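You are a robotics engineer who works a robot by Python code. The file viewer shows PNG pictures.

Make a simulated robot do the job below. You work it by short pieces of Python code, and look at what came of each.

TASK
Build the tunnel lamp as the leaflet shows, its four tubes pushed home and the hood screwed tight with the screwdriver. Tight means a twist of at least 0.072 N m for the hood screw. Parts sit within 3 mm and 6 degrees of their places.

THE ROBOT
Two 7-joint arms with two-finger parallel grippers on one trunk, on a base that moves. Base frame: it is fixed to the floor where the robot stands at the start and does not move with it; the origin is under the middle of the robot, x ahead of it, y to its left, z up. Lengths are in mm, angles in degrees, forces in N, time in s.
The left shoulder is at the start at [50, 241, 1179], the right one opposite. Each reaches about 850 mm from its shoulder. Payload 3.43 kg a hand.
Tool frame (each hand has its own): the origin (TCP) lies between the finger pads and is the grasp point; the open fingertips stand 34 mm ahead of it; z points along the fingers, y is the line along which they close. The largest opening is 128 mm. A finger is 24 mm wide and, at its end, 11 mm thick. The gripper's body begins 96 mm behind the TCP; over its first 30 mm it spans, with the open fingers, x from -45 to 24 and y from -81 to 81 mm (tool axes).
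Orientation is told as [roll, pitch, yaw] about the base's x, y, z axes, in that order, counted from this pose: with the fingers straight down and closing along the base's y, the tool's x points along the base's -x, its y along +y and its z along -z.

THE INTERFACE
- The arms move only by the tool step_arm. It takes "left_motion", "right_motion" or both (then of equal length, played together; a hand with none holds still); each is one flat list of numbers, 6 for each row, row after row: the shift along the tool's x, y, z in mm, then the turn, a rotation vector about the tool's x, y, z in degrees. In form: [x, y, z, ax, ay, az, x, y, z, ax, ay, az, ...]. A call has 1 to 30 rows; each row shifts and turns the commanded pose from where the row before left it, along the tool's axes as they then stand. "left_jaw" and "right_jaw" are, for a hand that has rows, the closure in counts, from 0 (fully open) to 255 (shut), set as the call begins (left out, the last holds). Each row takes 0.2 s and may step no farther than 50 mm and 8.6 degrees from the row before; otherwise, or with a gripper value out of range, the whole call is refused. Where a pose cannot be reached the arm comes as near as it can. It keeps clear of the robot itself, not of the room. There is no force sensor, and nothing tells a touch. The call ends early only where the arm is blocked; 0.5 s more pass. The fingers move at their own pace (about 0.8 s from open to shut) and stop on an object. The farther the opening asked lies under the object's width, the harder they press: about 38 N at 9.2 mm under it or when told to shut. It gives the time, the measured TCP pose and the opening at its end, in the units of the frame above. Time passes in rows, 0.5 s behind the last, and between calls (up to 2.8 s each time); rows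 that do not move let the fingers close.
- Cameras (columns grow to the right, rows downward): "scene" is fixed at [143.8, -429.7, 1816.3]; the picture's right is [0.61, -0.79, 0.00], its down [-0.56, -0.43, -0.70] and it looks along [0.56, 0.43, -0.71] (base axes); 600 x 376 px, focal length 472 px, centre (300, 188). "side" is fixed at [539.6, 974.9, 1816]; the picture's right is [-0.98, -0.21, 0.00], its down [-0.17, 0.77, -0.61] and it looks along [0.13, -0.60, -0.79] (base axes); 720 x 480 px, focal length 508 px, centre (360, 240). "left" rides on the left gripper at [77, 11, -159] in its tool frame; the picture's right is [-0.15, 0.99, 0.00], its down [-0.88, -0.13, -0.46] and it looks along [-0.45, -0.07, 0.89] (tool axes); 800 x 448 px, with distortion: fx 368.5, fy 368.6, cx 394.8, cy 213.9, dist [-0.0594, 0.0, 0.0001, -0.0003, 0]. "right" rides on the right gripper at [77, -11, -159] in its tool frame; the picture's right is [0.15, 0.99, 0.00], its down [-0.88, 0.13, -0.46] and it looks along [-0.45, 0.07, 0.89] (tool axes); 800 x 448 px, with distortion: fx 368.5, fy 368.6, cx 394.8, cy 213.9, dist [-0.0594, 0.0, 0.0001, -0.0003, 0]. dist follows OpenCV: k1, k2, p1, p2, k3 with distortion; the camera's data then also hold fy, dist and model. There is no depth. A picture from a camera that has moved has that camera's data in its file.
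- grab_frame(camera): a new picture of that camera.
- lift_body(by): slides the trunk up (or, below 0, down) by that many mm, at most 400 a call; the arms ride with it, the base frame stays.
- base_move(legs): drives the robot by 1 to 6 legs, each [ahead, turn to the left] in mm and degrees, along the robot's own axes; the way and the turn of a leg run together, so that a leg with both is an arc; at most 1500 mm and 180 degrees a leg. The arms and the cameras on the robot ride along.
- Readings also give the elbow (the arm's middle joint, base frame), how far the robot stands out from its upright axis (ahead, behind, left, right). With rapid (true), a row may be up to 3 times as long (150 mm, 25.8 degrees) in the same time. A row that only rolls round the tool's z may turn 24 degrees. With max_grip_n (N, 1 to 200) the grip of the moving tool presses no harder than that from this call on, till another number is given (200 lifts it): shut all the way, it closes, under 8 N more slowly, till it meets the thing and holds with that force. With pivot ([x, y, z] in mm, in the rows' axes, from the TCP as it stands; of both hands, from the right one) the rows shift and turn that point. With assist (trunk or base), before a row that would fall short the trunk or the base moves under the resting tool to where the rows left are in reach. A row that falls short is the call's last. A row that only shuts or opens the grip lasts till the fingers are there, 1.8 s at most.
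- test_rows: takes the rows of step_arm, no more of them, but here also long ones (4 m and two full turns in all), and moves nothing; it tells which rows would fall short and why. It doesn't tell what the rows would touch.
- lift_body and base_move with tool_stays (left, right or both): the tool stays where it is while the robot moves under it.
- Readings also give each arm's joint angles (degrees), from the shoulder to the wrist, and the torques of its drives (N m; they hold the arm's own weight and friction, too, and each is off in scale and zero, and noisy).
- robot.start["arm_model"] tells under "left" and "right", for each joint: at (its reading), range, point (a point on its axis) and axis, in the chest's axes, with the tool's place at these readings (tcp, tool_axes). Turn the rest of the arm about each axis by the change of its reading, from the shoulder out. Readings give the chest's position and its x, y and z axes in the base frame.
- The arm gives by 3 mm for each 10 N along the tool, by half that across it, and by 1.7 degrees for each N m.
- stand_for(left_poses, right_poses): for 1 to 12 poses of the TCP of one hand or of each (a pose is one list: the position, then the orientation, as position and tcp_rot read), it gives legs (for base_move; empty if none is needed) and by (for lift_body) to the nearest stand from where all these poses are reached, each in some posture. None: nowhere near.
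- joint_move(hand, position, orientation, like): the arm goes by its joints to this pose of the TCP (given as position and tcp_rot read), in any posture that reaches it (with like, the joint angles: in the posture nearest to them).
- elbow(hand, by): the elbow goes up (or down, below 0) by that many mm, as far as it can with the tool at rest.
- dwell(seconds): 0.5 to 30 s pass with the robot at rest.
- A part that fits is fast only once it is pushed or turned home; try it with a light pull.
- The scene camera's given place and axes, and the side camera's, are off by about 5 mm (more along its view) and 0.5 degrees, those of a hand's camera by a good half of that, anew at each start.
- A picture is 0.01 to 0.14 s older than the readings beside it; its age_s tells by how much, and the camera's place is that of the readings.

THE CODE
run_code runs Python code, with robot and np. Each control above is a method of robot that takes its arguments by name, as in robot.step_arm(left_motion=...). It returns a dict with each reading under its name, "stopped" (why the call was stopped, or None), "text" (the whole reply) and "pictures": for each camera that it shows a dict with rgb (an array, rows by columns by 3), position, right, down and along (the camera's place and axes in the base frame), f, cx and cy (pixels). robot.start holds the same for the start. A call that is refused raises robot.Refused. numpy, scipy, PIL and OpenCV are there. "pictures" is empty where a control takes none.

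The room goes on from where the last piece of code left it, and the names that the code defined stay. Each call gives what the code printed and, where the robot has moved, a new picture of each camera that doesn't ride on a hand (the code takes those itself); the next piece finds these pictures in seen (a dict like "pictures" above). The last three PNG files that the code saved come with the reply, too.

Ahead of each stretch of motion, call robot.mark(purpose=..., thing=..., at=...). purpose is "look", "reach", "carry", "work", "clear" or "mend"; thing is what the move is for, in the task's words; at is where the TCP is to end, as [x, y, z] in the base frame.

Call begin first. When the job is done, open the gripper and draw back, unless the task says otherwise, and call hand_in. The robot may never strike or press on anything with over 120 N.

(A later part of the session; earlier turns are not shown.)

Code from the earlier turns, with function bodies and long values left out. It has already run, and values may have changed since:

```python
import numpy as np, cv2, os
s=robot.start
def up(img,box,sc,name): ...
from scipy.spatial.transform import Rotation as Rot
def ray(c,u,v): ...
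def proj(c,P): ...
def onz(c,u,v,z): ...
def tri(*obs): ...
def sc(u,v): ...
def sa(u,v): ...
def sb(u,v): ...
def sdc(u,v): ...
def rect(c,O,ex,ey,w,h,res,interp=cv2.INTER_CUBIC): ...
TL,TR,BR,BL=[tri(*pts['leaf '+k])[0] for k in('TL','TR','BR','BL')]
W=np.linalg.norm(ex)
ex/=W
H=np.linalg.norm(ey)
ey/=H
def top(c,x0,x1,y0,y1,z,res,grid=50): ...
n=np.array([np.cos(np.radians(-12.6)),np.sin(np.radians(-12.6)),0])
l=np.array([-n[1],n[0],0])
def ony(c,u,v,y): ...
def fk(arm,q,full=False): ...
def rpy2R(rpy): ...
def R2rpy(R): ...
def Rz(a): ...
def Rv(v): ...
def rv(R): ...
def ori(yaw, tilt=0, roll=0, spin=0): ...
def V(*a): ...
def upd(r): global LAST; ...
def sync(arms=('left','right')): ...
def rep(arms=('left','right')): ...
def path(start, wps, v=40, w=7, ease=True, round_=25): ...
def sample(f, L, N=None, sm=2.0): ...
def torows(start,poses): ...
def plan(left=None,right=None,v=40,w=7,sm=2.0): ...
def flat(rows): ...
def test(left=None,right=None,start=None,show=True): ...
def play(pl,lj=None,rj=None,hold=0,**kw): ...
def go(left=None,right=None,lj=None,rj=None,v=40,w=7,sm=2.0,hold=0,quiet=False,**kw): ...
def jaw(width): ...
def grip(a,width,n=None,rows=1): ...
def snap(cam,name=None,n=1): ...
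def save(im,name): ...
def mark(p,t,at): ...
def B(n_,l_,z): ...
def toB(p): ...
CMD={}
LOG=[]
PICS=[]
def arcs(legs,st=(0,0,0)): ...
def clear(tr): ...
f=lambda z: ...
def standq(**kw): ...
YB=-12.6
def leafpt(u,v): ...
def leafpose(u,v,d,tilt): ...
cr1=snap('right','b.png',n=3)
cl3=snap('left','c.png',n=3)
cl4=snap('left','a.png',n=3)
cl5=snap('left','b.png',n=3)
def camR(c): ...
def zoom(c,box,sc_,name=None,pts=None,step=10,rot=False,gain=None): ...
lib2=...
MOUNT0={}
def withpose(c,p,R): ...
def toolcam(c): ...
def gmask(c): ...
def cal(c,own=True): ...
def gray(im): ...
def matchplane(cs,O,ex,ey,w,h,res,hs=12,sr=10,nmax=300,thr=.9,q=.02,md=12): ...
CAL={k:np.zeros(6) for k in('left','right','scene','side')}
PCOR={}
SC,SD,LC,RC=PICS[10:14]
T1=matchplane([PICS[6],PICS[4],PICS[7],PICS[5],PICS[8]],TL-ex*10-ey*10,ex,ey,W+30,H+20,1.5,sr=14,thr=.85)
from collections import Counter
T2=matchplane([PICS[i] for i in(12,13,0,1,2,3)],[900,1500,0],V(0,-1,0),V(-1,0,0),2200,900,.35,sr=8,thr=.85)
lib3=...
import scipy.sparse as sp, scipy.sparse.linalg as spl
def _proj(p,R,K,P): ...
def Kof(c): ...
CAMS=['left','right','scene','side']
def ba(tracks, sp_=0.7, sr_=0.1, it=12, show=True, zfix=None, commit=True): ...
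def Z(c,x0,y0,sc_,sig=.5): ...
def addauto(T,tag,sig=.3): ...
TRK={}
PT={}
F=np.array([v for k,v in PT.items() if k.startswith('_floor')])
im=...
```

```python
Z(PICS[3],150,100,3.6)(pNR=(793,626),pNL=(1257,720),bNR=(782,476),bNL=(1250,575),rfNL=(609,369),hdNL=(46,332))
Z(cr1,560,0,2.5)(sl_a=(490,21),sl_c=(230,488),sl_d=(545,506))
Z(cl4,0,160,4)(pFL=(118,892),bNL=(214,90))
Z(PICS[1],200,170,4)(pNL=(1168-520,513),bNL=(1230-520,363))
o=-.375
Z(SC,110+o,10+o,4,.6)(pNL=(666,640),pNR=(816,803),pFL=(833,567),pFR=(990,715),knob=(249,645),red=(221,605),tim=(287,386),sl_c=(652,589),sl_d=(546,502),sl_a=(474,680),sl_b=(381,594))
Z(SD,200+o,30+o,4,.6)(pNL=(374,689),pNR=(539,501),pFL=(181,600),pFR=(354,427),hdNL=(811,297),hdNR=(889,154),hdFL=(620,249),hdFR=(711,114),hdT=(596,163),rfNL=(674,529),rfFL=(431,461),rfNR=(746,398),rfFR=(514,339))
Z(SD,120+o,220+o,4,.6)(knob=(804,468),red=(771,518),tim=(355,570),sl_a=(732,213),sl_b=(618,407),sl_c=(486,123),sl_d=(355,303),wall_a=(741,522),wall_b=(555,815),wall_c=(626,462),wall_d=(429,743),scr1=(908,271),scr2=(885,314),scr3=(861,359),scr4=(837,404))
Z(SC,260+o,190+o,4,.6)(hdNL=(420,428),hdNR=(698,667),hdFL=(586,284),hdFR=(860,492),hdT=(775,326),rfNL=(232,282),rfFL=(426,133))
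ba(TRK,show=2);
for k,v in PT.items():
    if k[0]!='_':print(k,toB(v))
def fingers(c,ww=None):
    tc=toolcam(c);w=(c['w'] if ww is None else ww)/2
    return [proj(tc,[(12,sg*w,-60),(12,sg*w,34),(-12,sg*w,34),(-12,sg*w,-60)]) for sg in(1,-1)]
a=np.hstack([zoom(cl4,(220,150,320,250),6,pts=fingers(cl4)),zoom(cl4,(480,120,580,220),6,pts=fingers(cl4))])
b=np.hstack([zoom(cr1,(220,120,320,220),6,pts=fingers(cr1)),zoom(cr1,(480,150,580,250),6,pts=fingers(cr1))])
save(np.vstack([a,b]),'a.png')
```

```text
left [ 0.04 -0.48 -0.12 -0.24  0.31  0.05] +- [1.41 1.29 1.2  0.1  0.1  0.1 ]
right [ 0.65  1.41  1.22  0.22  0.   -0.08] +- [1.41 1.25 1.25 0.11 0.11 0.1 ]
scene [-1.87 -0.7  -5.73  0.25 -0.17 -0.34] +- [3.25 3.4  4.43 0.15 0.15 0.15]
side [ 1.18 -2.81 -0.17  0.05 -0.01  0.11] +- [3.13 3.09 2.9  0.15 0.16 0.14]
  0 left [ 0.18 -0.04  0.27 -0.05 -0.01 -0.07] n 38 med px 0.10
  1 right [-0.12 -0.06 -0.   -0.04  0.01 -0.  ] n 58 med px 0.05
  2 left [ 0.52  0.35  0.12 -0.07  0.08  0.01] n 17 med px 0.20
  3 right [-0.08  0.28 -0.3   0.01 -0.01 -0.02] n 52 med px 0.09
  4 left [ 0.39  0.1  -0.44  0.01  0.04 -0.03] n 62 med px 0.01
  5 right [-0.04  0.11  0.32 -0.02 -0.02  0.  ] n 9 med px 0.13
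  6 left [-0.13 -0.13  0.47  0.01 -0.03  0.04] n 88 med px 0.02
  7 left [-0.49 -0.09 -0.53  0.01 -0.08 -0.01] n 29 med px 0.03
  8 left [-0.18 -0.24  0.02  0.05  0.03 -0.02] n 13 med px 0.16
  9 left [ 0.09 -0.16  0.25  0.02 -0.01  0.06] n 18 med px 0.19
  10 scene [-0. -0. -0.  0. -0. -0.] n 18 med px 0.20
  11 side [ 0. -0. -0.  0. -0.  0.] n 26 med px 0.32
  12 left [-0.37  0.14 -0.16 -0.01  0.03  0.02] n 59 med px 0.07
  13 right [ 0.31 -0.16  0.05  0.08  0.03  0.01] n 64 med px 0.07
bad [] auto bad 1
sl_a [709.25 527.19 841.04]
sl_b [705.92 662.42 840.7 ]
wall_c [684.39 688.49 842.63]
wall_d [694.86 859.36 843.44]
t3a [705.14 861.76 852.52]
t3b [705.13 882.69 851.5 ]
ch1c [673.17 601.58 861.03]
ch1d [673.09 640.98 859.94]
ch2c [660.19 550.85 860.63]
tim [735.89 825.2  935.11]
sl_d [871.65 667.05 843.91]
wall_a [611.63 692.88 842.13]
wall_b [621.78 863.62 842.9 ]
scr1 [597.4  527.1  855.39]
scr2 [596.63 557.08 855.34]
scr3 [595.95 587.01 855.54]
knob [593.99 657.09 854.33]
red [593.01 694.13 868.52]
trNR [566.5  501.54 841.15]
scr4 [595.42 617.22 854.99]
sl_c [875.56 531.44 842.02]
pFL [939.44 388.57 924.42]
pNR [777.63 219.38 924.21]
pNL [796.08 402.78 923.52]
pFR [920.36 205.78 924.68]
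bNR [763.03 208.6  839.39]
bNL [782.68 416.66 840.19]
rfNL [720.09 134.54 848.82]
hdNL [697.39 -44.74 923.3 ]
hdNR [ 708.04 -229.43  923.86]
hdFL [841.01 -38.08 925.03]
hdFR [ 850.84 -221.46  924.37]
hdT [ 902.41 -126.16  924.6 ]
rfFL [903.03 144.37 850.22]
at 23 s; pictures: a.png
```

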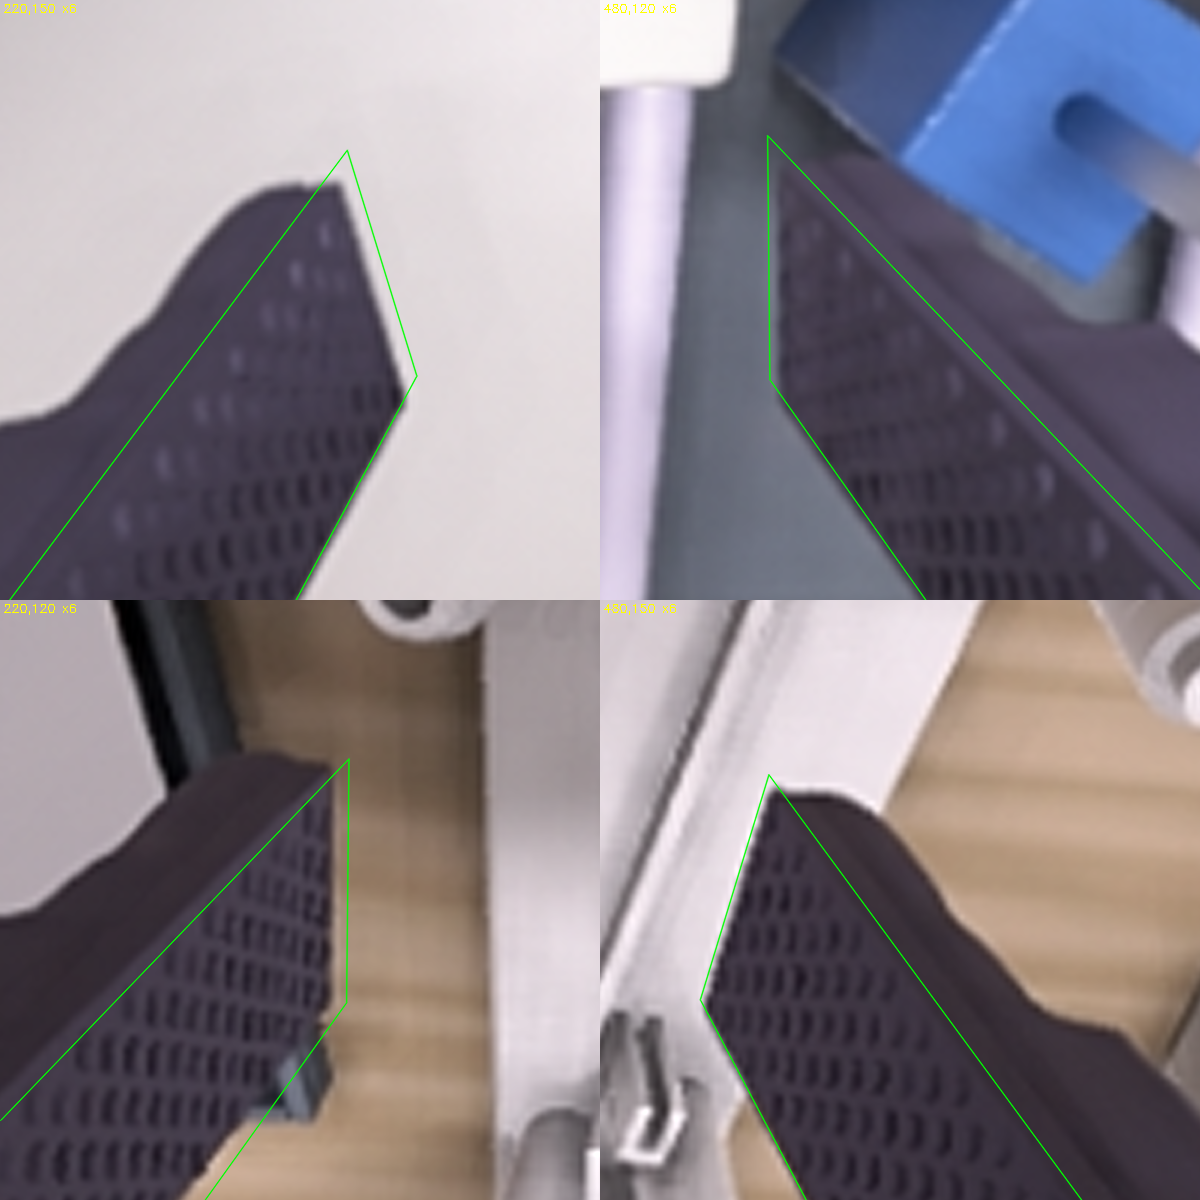

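```python
ba(TRK,sp_=.005,sr_=.0005,show=2,commit=False);
for i in (4,5,6,7,8,9):
    c=PICS[i];k=cal(c);tc=toolcam(c)
    R=camR(k)@camR(tc).T;p=k['position']-R@tc['position']
    print(i,'vision-reading',p-c['tcp'][0],rv(R@c['tcp'][1].T),'vision-cmd',p-c['cmd'][0],rv(R@c['cmd'][1].T))
for r in LOG[-6:]:
    if 'left_joint angles' in r:
        P,R=fk('left',r['left_joint angles']);A=np.array(r['chest axes']).T
        print(A@P+r['chest position']-np.array(r['left_position']),rv(A@R@rpy2R(r['left_tcp_rot']).T),r['chest position'])
```

```text
left [-2.79 -4.49  0.92 -0.46  0.27  0.22] +- [0.91 0.7  0.25 0.03 0.04 0.02]
right [-3.08 -3.43  3.46  0.12  0.14  0.06] +- [1.03 0.74 0.56 0.03 0.04 0.03]
scene [-1.93  1.35 -7.62  0.12 -0.16 -0.13] +- [3.23 3.36 4.08 0.15 0.14 0.13]
side [ 2.54 -4.92  4.22 -0.08  0.07  0.14] +- [3.11 3.02 2.28 0.14 0.15 0.11]
  0 left [-0. -0.  0.  0. -0. -0.] n 38 med px 0.30
  1 right [-0.  0.  0. -0. -0.  0.] n 58 med px 0.27
  2 left [ 0.  0.  0. -0.  0. -0.] n 17 med px 1.13
  3 right [-0. -0.  0.  0. -0. -0.] n 52 med px 0.18
  4 left [ 0. -0. -0.  0.  0.  0.] n 62 med px 0.26
  5 right [ 0.  0.  0. -0.  0.  0.] n 9 med px 0.15
  6 left [-0.  0.  0. -0. -0.  0.] n 88 med px 0.23
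  7 left [-0. -0. -0.  0. -0.  0.] n 29 med px 0.06
  8 left [-0.  0. -0.  0. -0. -0.] n 13 med px 0.38
  9 left [ 0. -0. -0.  0.  0.  0.] n 18 med px 0.20
  10 scene [-0.  0. -0.  0. -0. -0.] n 18 med px 0.27
  11 side [ 0. -0.  0. -0.  0.  0.] n 26 med px 0.28
  12 left [ 0.  0. -0. -0.  0. -0.] n 59 med px 0.13
  13 right [ 0. -0. -0.  0.  0.  0.] n 64 med px 0.29
bad [('sl_b', 2, np.float64(2.2)), ('pFL', 8, np.float64(4.6))] auto bad 10
4 vision-reading [-0.27  0.13 -0.49] [-0.09  0.03 -0.18] vision-cmd [ 0.47  0.9  -1.4 ] [-0.03  0.32 -0.08]
5 vision-reading [0.23 0.04 0.68] [ 0.   -0.11  0.01] vision-cmd [-0.32 -1.46 -0.02] [ 0.15  0.06 -0.27]
6 vision-reading [-1.71  0.13  0.48] [-0.11 -0.02 -0.02] vision-cmd [-0.04  0.67  0.58] [ 0.01 -0.05 -0.07]
7 vision-reading [-0.18 -0.29  0.07] [-0.12 -0.12 -0.03] vision-cmd [0.08 0.83 0.4 ] [ 0.15 -0.18 -0.1 ]
8 vision-reading [-0.29  0.05 -0.28] [ 0.03 -0.02 -0.11] vision-cmd [ 0.98 -0.92  1.62] [ 0.22 -0.04  0.09]
9 vision-reading [-0.01  1.13 -0.48] [ 0.09  0.02 -0.07] vision-cmd [0.53 0.83 0.42] [ 0.28 -0.1   0.03]
[0.09 0.55 0.51] [0.09 0.1  0.02] [299.5, 175.9, 1178.6]
[ 0.19 -0.14 -0.86] [-0.07  0.04 -0.22] [299.6, 176.0, 1178.6]
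[-1.63  0.38 -0.13] [ 0.    0.02 -0.1 ] [299.6, 176.0, 1178.6]
[-0.76  0.1   0.25] [-0.1  -0.05  0.01] [299.5, 175.9, 1178.6]
[-1.51  1.3  -1.02] [ 0.02  0.11 -0.19] [299.6, 175.8, 1178.6]
[-1.04  1.44 -0.53] [-0.07  0.   -0.11] [299.4, 176.0, 1178.9]
at 23 s; pictures: none, as the robot has not moved
```

```python
lib4=r'''
def remount():
    Sm=np.diag([1.,-1,1]);Cm=np.diag([-1.,1,1]);ps=[];Rs=[]
    for c in PICS:
        if c['cam'] in('left','right'):
            c.setdefault('raw',(np.array(c['position'],float),Rot.from_matrix(camR(c)).as_matrix()))
            p=c['tcp'][1].T@(c['raw'][0]-c['tcp'][0]);R=c['tcp'][1].T@c['raw'][1]
            if c['cam']=='right': p=Sm@p;R=Sm@R@Cm
            ps.append(p);Rs.append(R)
    p=np.mean(ps,0);R=Rot.from_matrix(Rs).mean().as_matrix()
    MOUNT0['left']=(p,R);MOUNT0['right']=(Sm@p,Sm@R@Cm)
    for c in PICS:
        if c['cam'] in('left','right'):
            mp,mR=MOUNT0[c['cam']]
            # fuse picture pose, reading and command at the TCP
            R1=c['raw'][1]@mR.T;p1=c['raw'][0]-R1@mp
            wc=.12 if np.linalg.norm(c['cmd'][0]-c['tcp'][0])<3 and not c.get('load') else 0
            R=Rot.from_matrix([R1,c['tcp'][1],c['cmd'][1]]).mean([1,1,wc*2]).as_matrix();p=(p1+c['tcp'][0]+2*wc*c['cmd'][0])/(2+2*wc)
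            c['fused']=(p,R);c['position']=p+R@mp;c['right'],c['down'],c['along']=(R@mR).T
def truetool(c):
    k=cal(c);tc=toolcam(c);R=camR(k)@camR(tc).T;return k['position']-R@tc['position'],R
FING=[]  # (cam, sx, sy, opening, u, v)
def fingerprior():
    def res(z):
        out=[]
        for cam,sx,sy,w,u,v in FING:
            m=z[:6] if cam=='left' else z[6:12];p,R=MOUNT0[cam];c=withpose(PICS[0],p+R@m[:3],R@Rv(m[3:]))
            out+=list((proj(c,[sx*z[12],sy*(w/2+z[13]),z[14]])[0]-[u,v])/.5)
        return np.array(out+[(z[12]-12)/1.,z[13]/.7,(z[14]-34)/2.])
    z=np.r_[CAL['left'],CAL['right'],11.5,0,33];r=res(z)
    J=np.array([(res(z+1e-4*e)-r)/1e-4 for e in np.eye(15)]).T;b=r-J@z
    Hh=J.T@J;g=J.T@b;Ki=np.linalg.inv(Hh[12:,12:])
    return Hh[:12,:12]-Hh[:12,12:]@Ki@Hh[12:,:12],g[:12]-Hh[:12,12:]@Ki@g[12:],lambda m:-Ki@(g[12:]+Hh[12:,:12]@m)
SAMEZ=[]
'''
open('lib4.py','w').write(lib4);exec(lib4)
src=open('lib3.py').read()
src=src.replace("Hs=(A.T@A+sp.diags(pw**2+1e-7)).tocsc()","""Hx=sp.lil_matrix((N,N));gx=np.zeros(N);Hf,gf,ff=fingerprior();Hx[:12,:12]=Hf;gx[:12]=gf
        for grp,sz in SAMEZ:
            jj=[nm+nd+3*names.index(q)+2 for q in grp if q in names]
            for a_ in jj:
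                for b_ in jj: Hx[a_,b_]+=((a_==b_)-1/len(jj))/sz**2
        Hx=Hx.tocsr();Hs=(A.T@A+Hx+sp.diags(pw**2+1e-7)).tocsc()""").replace("+pw**2*z)","+pw**2*z+Hx@z+gx)").replace("        if show>1:","        print('finger',ff(M.ravel()[:12]))\n        if show>1:").replace("sp_=.7,sr_=.1","sp_=.45,sr_=.07")
open('lib3.py','w').write(src);exec(src)
FING+=[('left',1,-1,128.1,276.7,180.7),('left',-1,-1,128.1,287.5,217.3),('left',1,1,128.1,509.7,146.9),('left',-1,1,128.1,509.7,185.8),
('right',1,-1,128.1,275.3,147.5),('right',1,1,128.1,508.7,182.0),('right',-1,1,128.1,497.2,217.2)]
SAMEZ+=[(['wall_a','wall_b','wall_c','wall_d'],.1),(['sl_a','sl_b','sl_c','sl_d'],.1),(['scr1','scr2','scr3','scr4'],.1),(['pNL','pNR','pFL','pFR'],.1),(['bNL','bNR'],.1),(['ch1c','ch1d','ch2c'],.1),(['hdNL','hdNR','hdFL','hdFR','hdT'],.1),(['t3a','t3b'],.1),(['rfNL','rfFL'],.1)]
remount();print(MOUNT0['left'][0])
ba(TRK,show=2)
for k,v in PT.items():
    if k[0]!='_':print(k,toB(v),end='; ')
def topB(c,n0,n1,l0,l1,z,res,name=None,grid=10,gain=None,fr=None):
    # top view in bench (or other) axes: n up, l to the left
    O,en,el=(V(0,0,0),n,l) if fr is None else (fr[0],fr[1][:,0],fr[1][:,1])
    im=rect(cal(c),O+en*n1+el*l1+V(0,0,z),-el,-en,l1-l0,n1-n0,res).copy()
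    if gain: im=np.clip((im.astype(float)-gain[0])*255/(gain[1]-gain[0]),0,255).astype(np.uint8)
    for x in np.arange(np.ceil(n0/grid)*grid,n1,grid):
        cv2.putText(im,str(int(x)),(2,int((n1-x)*res)+4),0,.4,(255,255,0),1)
        for y in np.arange(np.ceil(l0/grid)*grid,l1,grid): cv2.circle(im,(int(round((l1-y)*res-.5)),int(round((n1-x)*res-.5))),1,(0,255,0),-1)
    for y in np.arange(np.ceil(l0/grid)*grid,l1,grid): cv2.putText(im,str(int(y)),(int((l1-y)*res)-12,12),0,.35,(255,255,0),1)
    if name: save(im,name)
    return im
k5=cal(cl5)
zw=PT['wall_a'][2]
def Q(c,x0,y0,sc_,z,*uv): return np.array([toB(onz(cal(c),x0+u/sc_,y0+v/sc_,z)) for u,v in uv])
def vert(c,x0,y0,sc_,zb,ub,ut):
    # height of a vertical edge whose foot is at level zb
    k=cal(c);p=onz(k,x0+ub[0]/sc_,y0+ub[1]/sc_,zb);o,d=ray(k,x0+ut[0]/sc_,y0+ut[1]/sc_)
    t=((p-o)[:2]@d[:2])/(d[:2]@d[:2]);return (o+t*d)[2]
print('\nsocket top',vert(cl5,490,20,4,zw,(352,472),(387,495)),vert(cl5,490,20,4,zw,(564,488),(607,514)),vert(cl5,490,20,4,zw,(711,594),(760,621)))
print('choke foot',[vert(cl5,220,20,4.5,PT['ch1c'][2],a,b) for a,b in(((711,624),(716,582)),((976,614),(959,576)),((457,424),(477,394)),((566,664),(579,620)))])
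print('choke1',Q(cl5,220,20,4.5,PT['ch1c'][2],(711,624),(976,614),(969,796),(721,802)))
print('choke2',Q(cl5,220,20,4.5,PT['ch1c'][2],(277,495),(457,424),(566,664),(394,728)))
topB(cl5,570,740,670,890,zw+14,6,'a.png');topB(cl4,690,890,670,900,855,5,'b.png');
```

```text
[  77.19   11.07 -158.73]
left [ 0.01 -1.   -0.05 -0.17  0.31  0.05] +- [0.32 0.63 0.84 0.08 0.07 0.05]
right [ 1.82  0.17  0.23  0.3  -0.1  -0.13] +- [0.32 0.64 0.86 0.08 0.07 0.06]
scene [-1.91 -1.29 -5.63  0.19 -0.2  -0.34] +- [3.19 3.33 3.8  0.15 0.14 0.13]
side [ 1.36 -3.76 -0.09 -0.02  0.02  0.  ] +- [2.99 2.84 2.19 0.13 0.15 0.11]
finger [11.48  0.39 31.89]
  0 left [ 0.08 -0.11  0.22  0.   -0.   -0.06] n 38 med px 0.08
  1 right [ 0.1  -0.05  0.04 -0.02  0.    0.01] n 58 med px 0.05
  2 left [ 0.24  0.42  0.01 -0.06  0.05 -0.02] n 17 med px 0.20
  3 right [-0.23  0.04 -0.25  0.01  0.04  0.  ] n 52 med px 0.11
  4 left [ 0.23 -0.13  0.24  0.   -0.01 -0.02] n 62 med px 0.01
  5 right [-0.03  0.09  0.22  0.   -0.05  0.01] n 9 med px 0.16
  6 left [-0.32  0.04 -0.26 -0.    0.    0.02] n 88 med px 0.01
  7 left [-0.19 -0.02 -0.42  0.   -0.05 -0.01] n 29 med px 0.03
  8 left [-0.21 -0.12  0.14  0.05  0.02 -0.02] n 13 med px 0.24
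  9 left [ 0.45 -0.13  0.15  0.01  0.02  0.03] n 18 med px 0.29
  10 scene [-0. -0. -0.  0. -0. -0.] n 18 med px 0.22
  11 side [ 0. -0. -0. -0.  0.  0.] n 26 med px 0.28
  12 left [-0.17  0.13 -0.18 -0.03  0.02 -0.02] n 59 med px 0.07
  13 right [ 0.11 -0.02  0.05  0.03 -0.02  0.02] n 64 med px 0.06
bad [] auto bad 1
sl_a [708.2  527.03 840.79]; sl_b [704.51 662.32 840.8 ]; wall_c [683.09 688.31 842.33]; wall_d [693.59 859.43 842.34]; t3a [703.81 861.8  851.59]; t3b [703.5  881.96 851.58]; ch1c [672.04 601.42 860.37]; ch1d [671.75 640.93 860.35]; ch2c [659.06 550.78 860.36]; tim [734.65 825.14 934.32]; sl_d [871.8  667.14 840.83]; wall_a [610.29 692.51 842.33]; wall_b [620.48 863.41 842.33]; scr1 [596.25 527.   855.27]; scr2 [595.46 556.96 855.27]; scr3 [594.79 586.85 855.27]; knob [592.8  656.9  853.99]; red [591.83 693.96 868.09]; trNR [565.37 501.48 841.24]; scr4 [594.19 616.98 855.27]; sl_c [874.63 531.51 840.81]; pFL [938.52 388.89 923.47]; pNR [776.97 219.72 923.47]; pNL [794.82 402.83 923.47]; pFR [920.22 205.91 923.47]; bNR [761.74 208.96 839.71]; bNL [781.59 416.73 839.71]; rfNL [719.15 134.79 848.7 ]; hdNL [696.61 -44.55 923.39]; hdNR [ 707.66 -229.27  923.39]; hdFL [840.95 -37.81 923.39]; hdFR [ 850.67 -221.22  923.39]; hdT [ 902.26 -125.87  923.39]; rfFL [902.62 144.61 848.71]; 
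socket top 856.0984135226905 856.3080794742385 856.349016485811
choke foot [np.float64(839.4216040645383), np.float64(840.6112707428977), np.float64(840.3774628876504), np.float64(839.8084957600472)]
choke1 [[642.82 600.51 860.37]
 [641.51 640.36 860.37]
 [671.59 640.65 860.37]
 [672.33 601.36 860.37]]
choke2 [[622.47 537.77 860.37]
 [612.57 565.   860.37]
 [649.   578.3  860.37]
 [659.22 550.9  860.37]]
at 23 s; pictures: a.png, b.png
```

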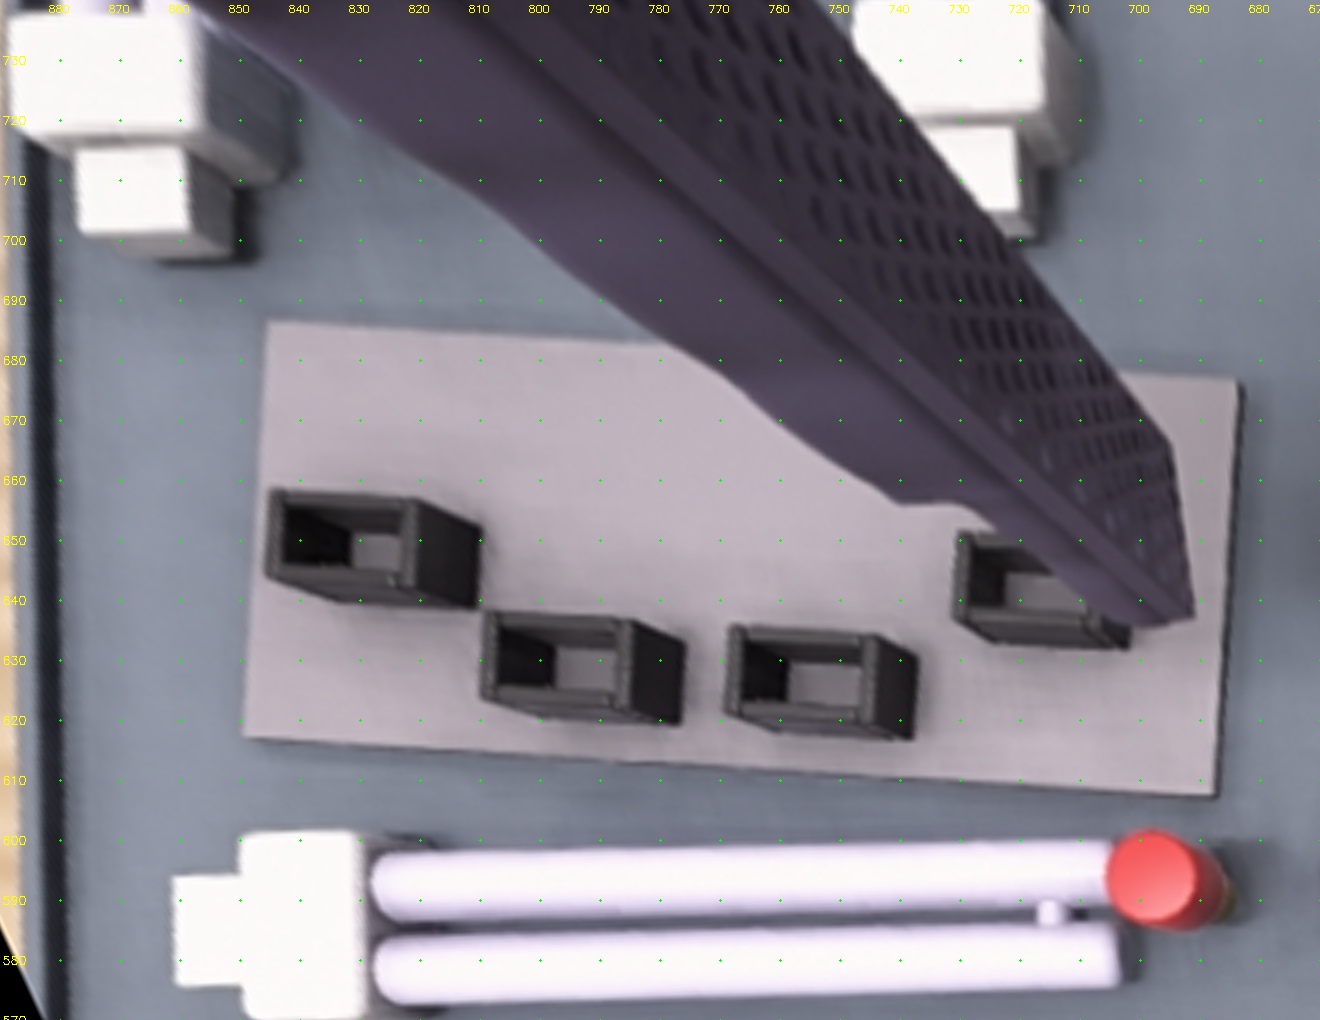

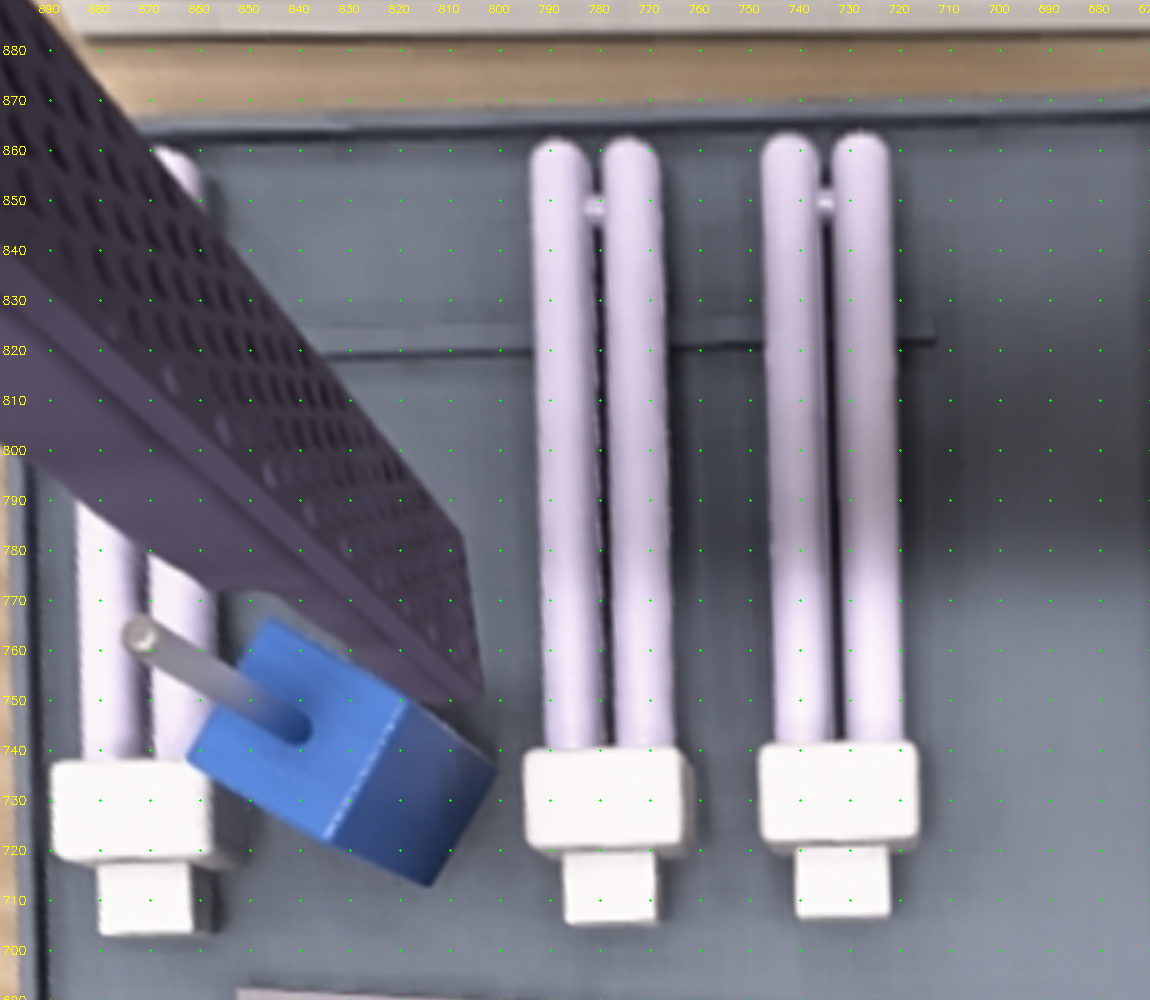

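```python
_snap0=snap
def snap(cam,name=None,n=3,load=False):
    c=_snap0(cam,name,n);c['load']=load
    if cam in('left','right'): remount()
    return c
pp=PT['pNR'].copy();Rg=ori(YB-5,15)
gp=V(pp[0],pp[1],910)
up_=gp-Rg[:,2]*62
test(right=[(up_,Rg),(gp,Rg),(gp+B(-165,25,0),Rg)])
mark('reach','lamp base',gp)
go(right=[(up_,Rg)],rj=jaw(44))
cr2=snap('right','a.png')
zoom(cr2,(280,60,680,320),3.4,'b.png',pts=[proj(cal(cr2),PT[k]) for k in('pNR','pNL','pFR','pFL')]+fingers(cr2));
```

```text
every row is in reach
right [788.6  48.7 970.1] [  0.4 -15.  -17.7] w 43.8 err [-2.29 -1.09  0.21] [ 0.37 -0.12  0.  ] q [100  14 -99  91 -95  81 -97]
at 25 s; pictures: scene, side, a.png, b.png
```

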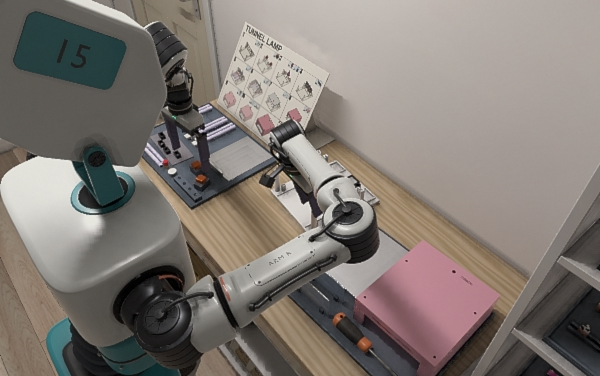

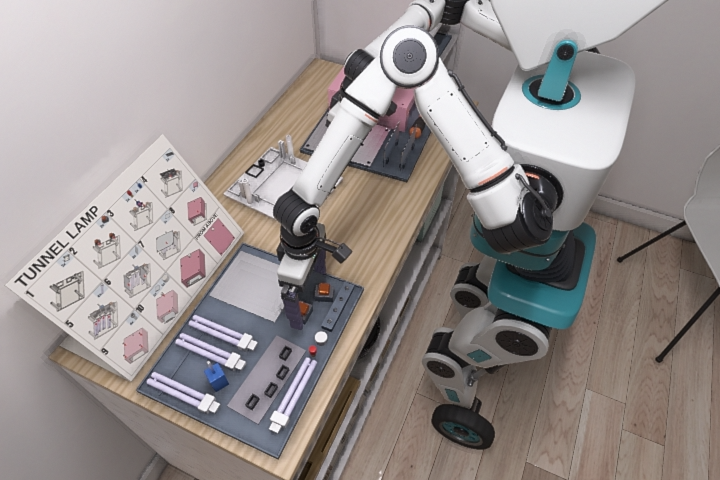

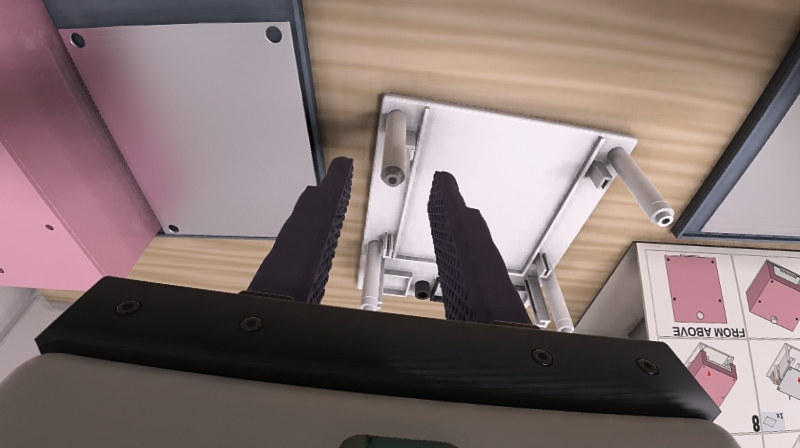

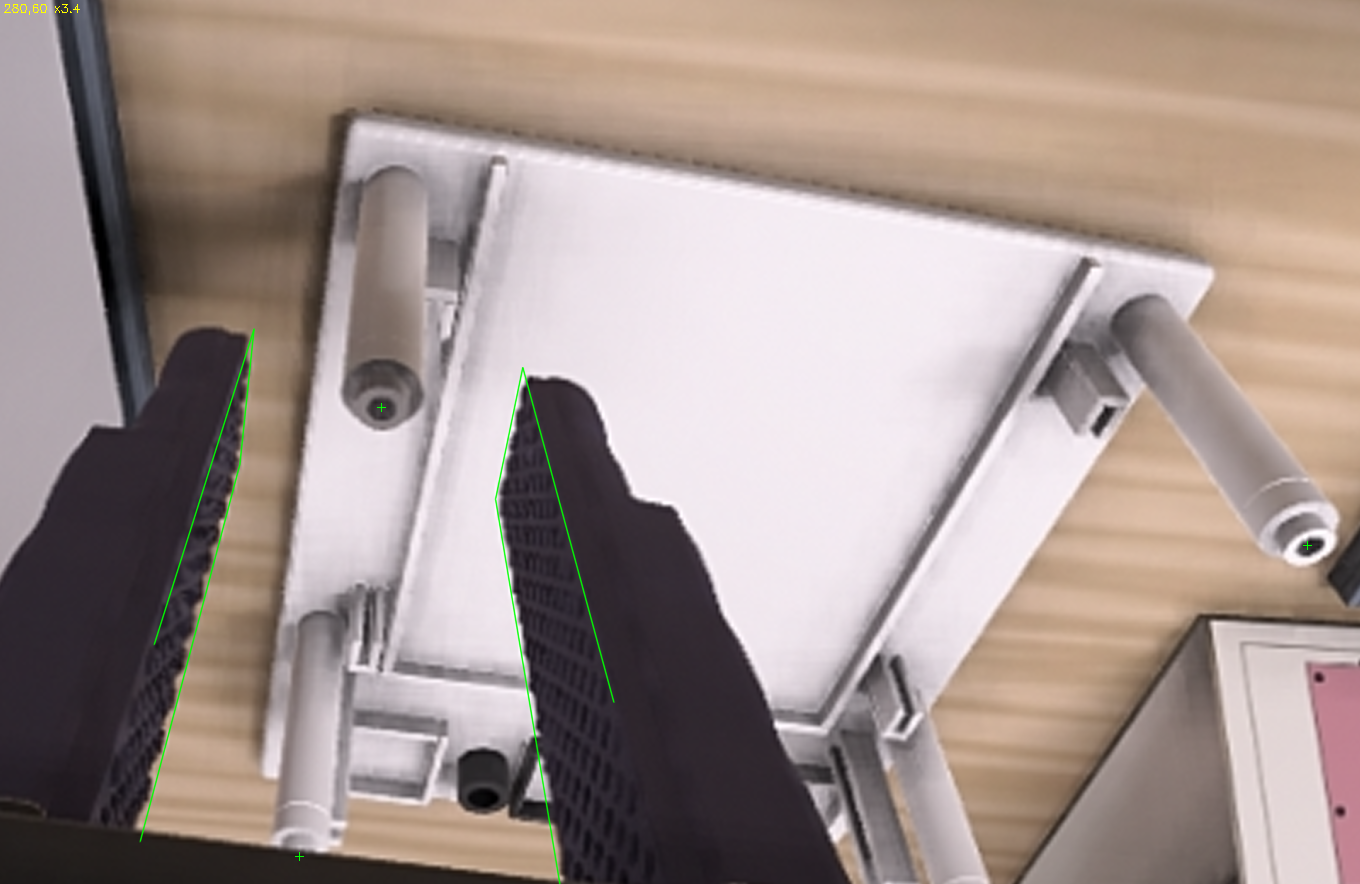

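```python
Z(cr2,280,60,3.4)(pNR=(381,408),pNL=(1308,545),bNR=(350,120),bNL=(1214,272))
go(right=[(gp,Rg)])
grip('right',0,n=25)
cr3=snap('right')
mark('carry','lamp base',gp+B(-165,25,0))
go(right=[(gp+B(-6,1,0),Rg)],sm=1)
cr4=snap('right','a.png')
save(np.vstack([zoom(c,(280,0,760,260),2.2,pts=[proj(cal(c),PT[k]) for k in('pNR','pNL','pFR','pFL','bNL','sl_c')]) for c in(cr3,cr4)]),'b.png')
print([r['right_joint torques'] for r in LOG[-3:]])
```

```text
right [805.3  44.2 909.6] [  0.3 -14.9 -17.8] w 43.8 err [-0.89 -0.74 -0.4 ] [ 0.31  0.01 -0.12] q [  95   12 -104   87  -99   75  -98]
right [805.3  44.9 911.9] [  0.1 -14.9 -17.6] w 14.7 err [-0.89 -0.04  1.9 ] [0.12 0.07 0.03] q [  95   12 -104   86  -99   75  -98]
right [799.6  45.8 911.4] [  0.  -14.9 -17.9] w 14.7 err [-0.95 -1.42  1.4 ] [ 0.03  0.1  -0.3 ] q [  96   12 -104   88  -99   75  -97]
[[15.15, 1.09, 5.07, 0.04, -0.29, -0.03, -0.03], [15.37, 0.69, 5.29, -0.19, -0.18, 0.06, -0.08], [14.65, -0.25, 5.44, 0.37, 0.45, 0.2, -0.19]]
at 29 s; pictures: scene, side, a.png, b.png
```

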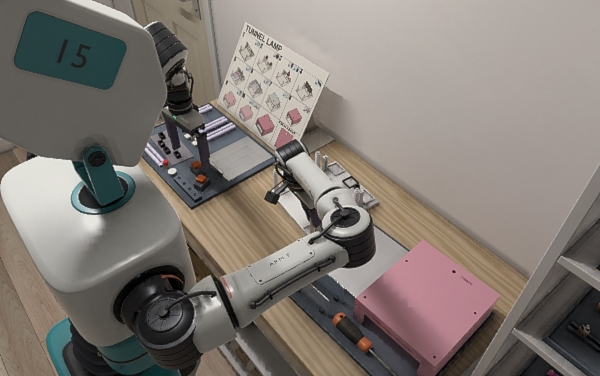

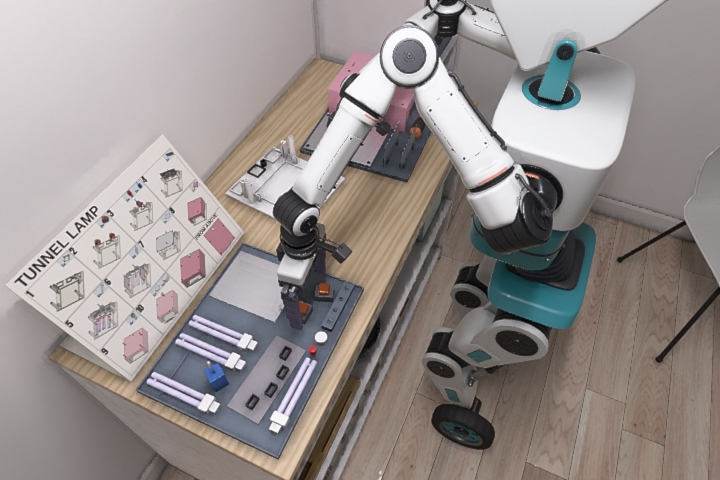

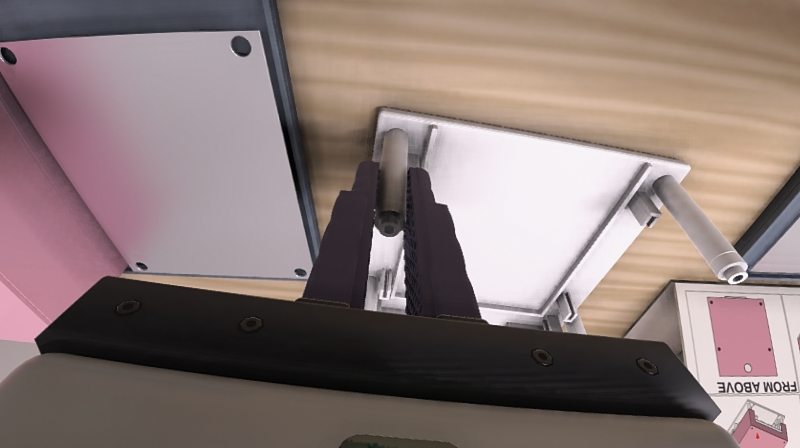

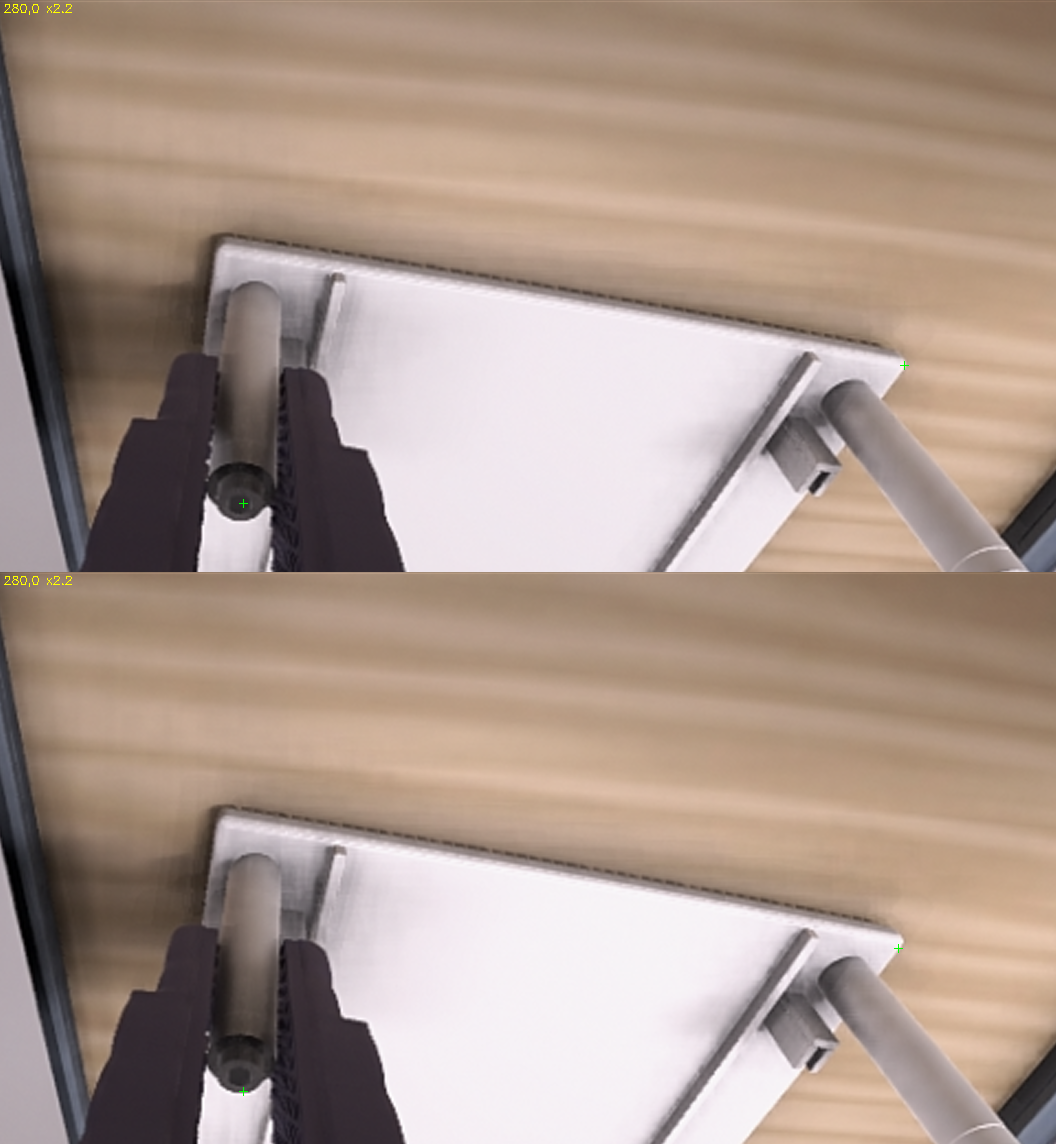

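```python
Z(cr3,280,0,2.2)(bNL=(904,366),pNR=(240,503));del TRK['pNR'][-1]
g2=gp+B(-165,28,0.5);R2=Rz(3)@Rg
test(right=[(g2,R2)])
go(right=[(g2,R2)],v=22,rj=255,max_grip_n=38)
cr5=snap('right','a.png')
print(LAST['right_joint torques'])
```

```text
every row is in reach
right [651.  105.6 910.9] [ -0.  -15.  -15.1] w 14.6 err [-0.27 -2.66  0.4 ] [-0.   0.  -0.5] q [  97    9 -104  117 -104   81  -68]
[11.06, -1.05, 4.94, 1.36, 0.56, -0.15, -0.29]
at 31 s; pictures: scene, side, a.png
```

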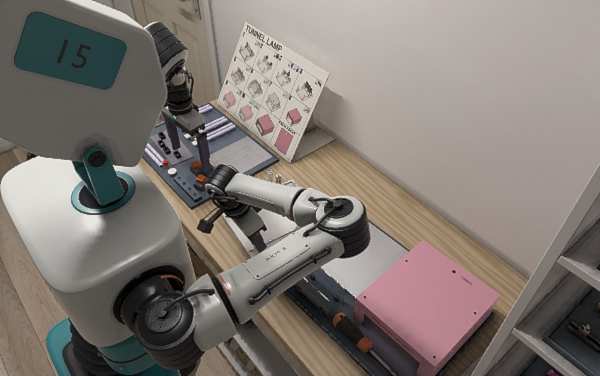

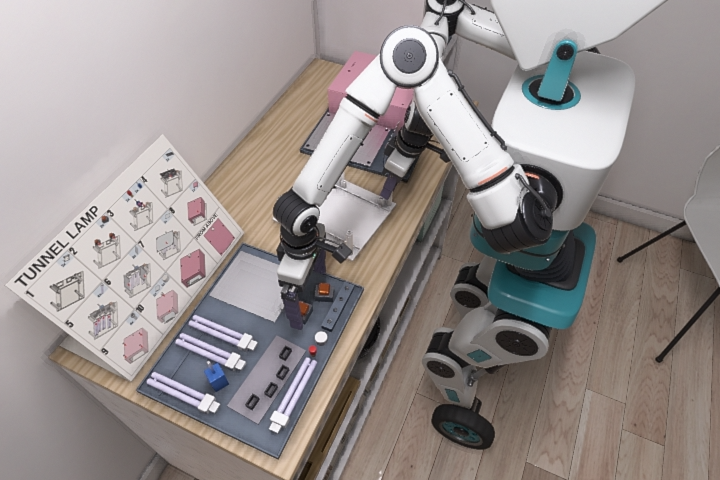

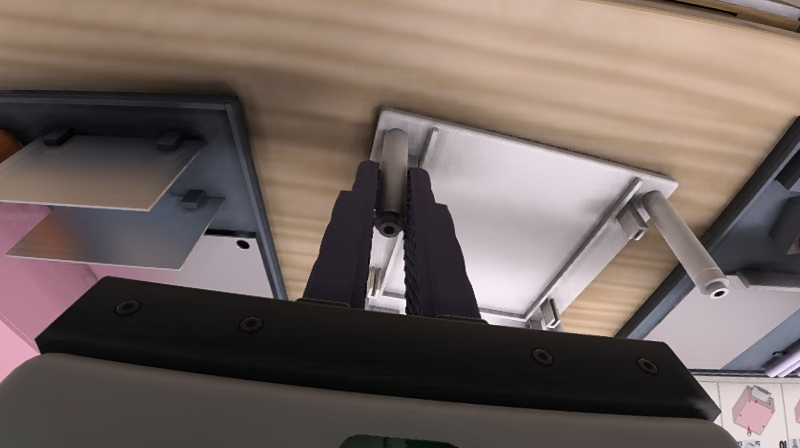

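```python
def frame(z,x):
    z=np.array(z,float);z/=np.linalg.norm(z);x=np.array(x,float);x-=z*(x@z);x/=np.linalg.norm(x);return np.array([x,np.cross(z,x),z]).T
def point(az,tilt,camup=False):
    # fingers lean toward azimuth az (deg from the bench normal); camera below, or above
    return ori(YB+az,tilt,0,180 if camup else 0)
Rw=point(80,55,True);pw_=B(775,135,950)
p,R=CMD['right'];u1=p-R[:,2]*70
mid=(B(680,170,1000),R@Rv(rv(R.T@Rw)*.5))
test(right=[(u1,R),mid,(pw_,Rw)])
mark('clear','lamp base',pw_)
grip('right',44)
go(right=[(u1,R),mid,(pw_,Rw)],w=8)
cr6=snap('right','a.png')
```

```text
every row is in reach
right [649.  107.2 909.9] [  0.  -15.1 -14.7] w 43.7 err [-2.27 -1.06 -0.6 ] [-0.03 -0.1  -0.1 ] q [  97    9 -104  117 -104   81  -68]
right [783.4 -37.6 951. ] [  -0.5   55.1 -112.9] w 43.7 err [-2.38 -0.29  1.  ] [0.2  0.23 0.11] q [ 70  52 -79  93 -58  48 -59]
at 36 s; pictures: scene, side, a.png
```

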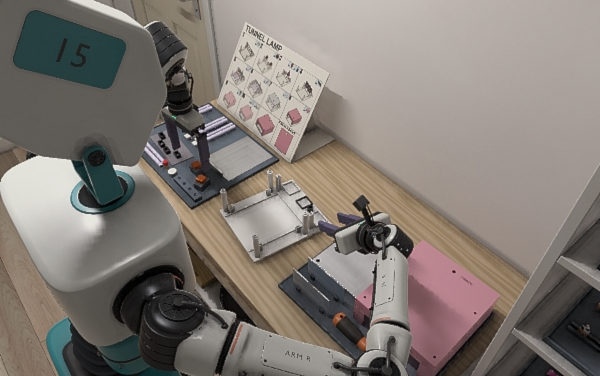

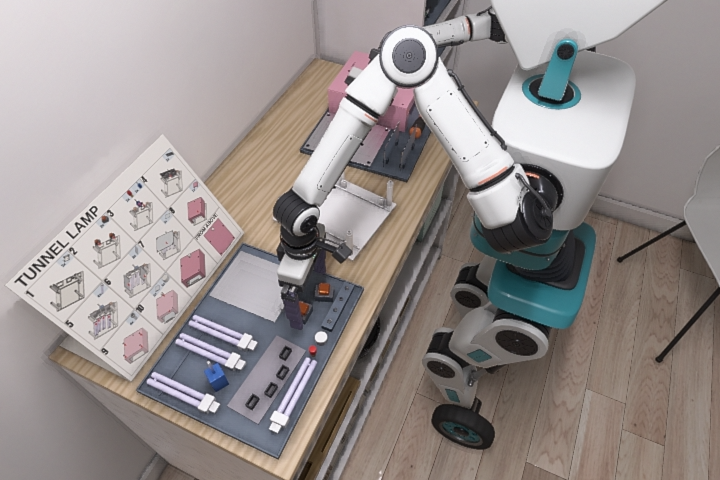

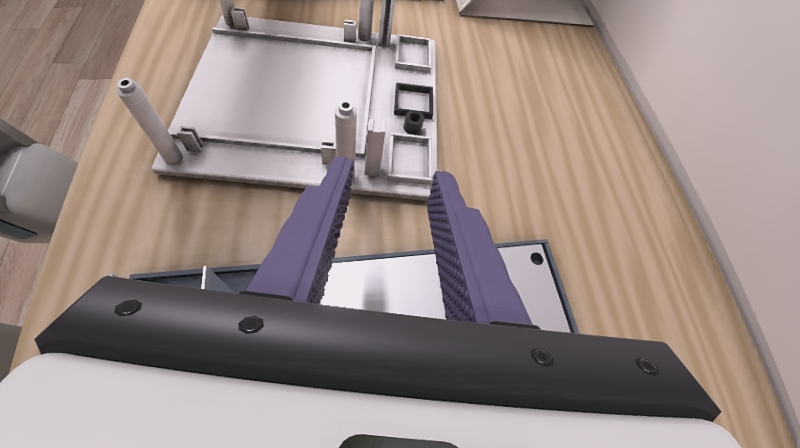

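```python
print(toB(V(*LAST['right_elbow'])))
zoom(cr6,(310,0,460,205),6,'a.png');zoom(cr6,(105,0,275,190),5,'b.png');zoom(cr1,(280,185,525,310),6,'c.png');
```

```text
[ 501.41 -234.88 1112.4 ]
at 36 s; pictures: a.png, b.png, c.png
```

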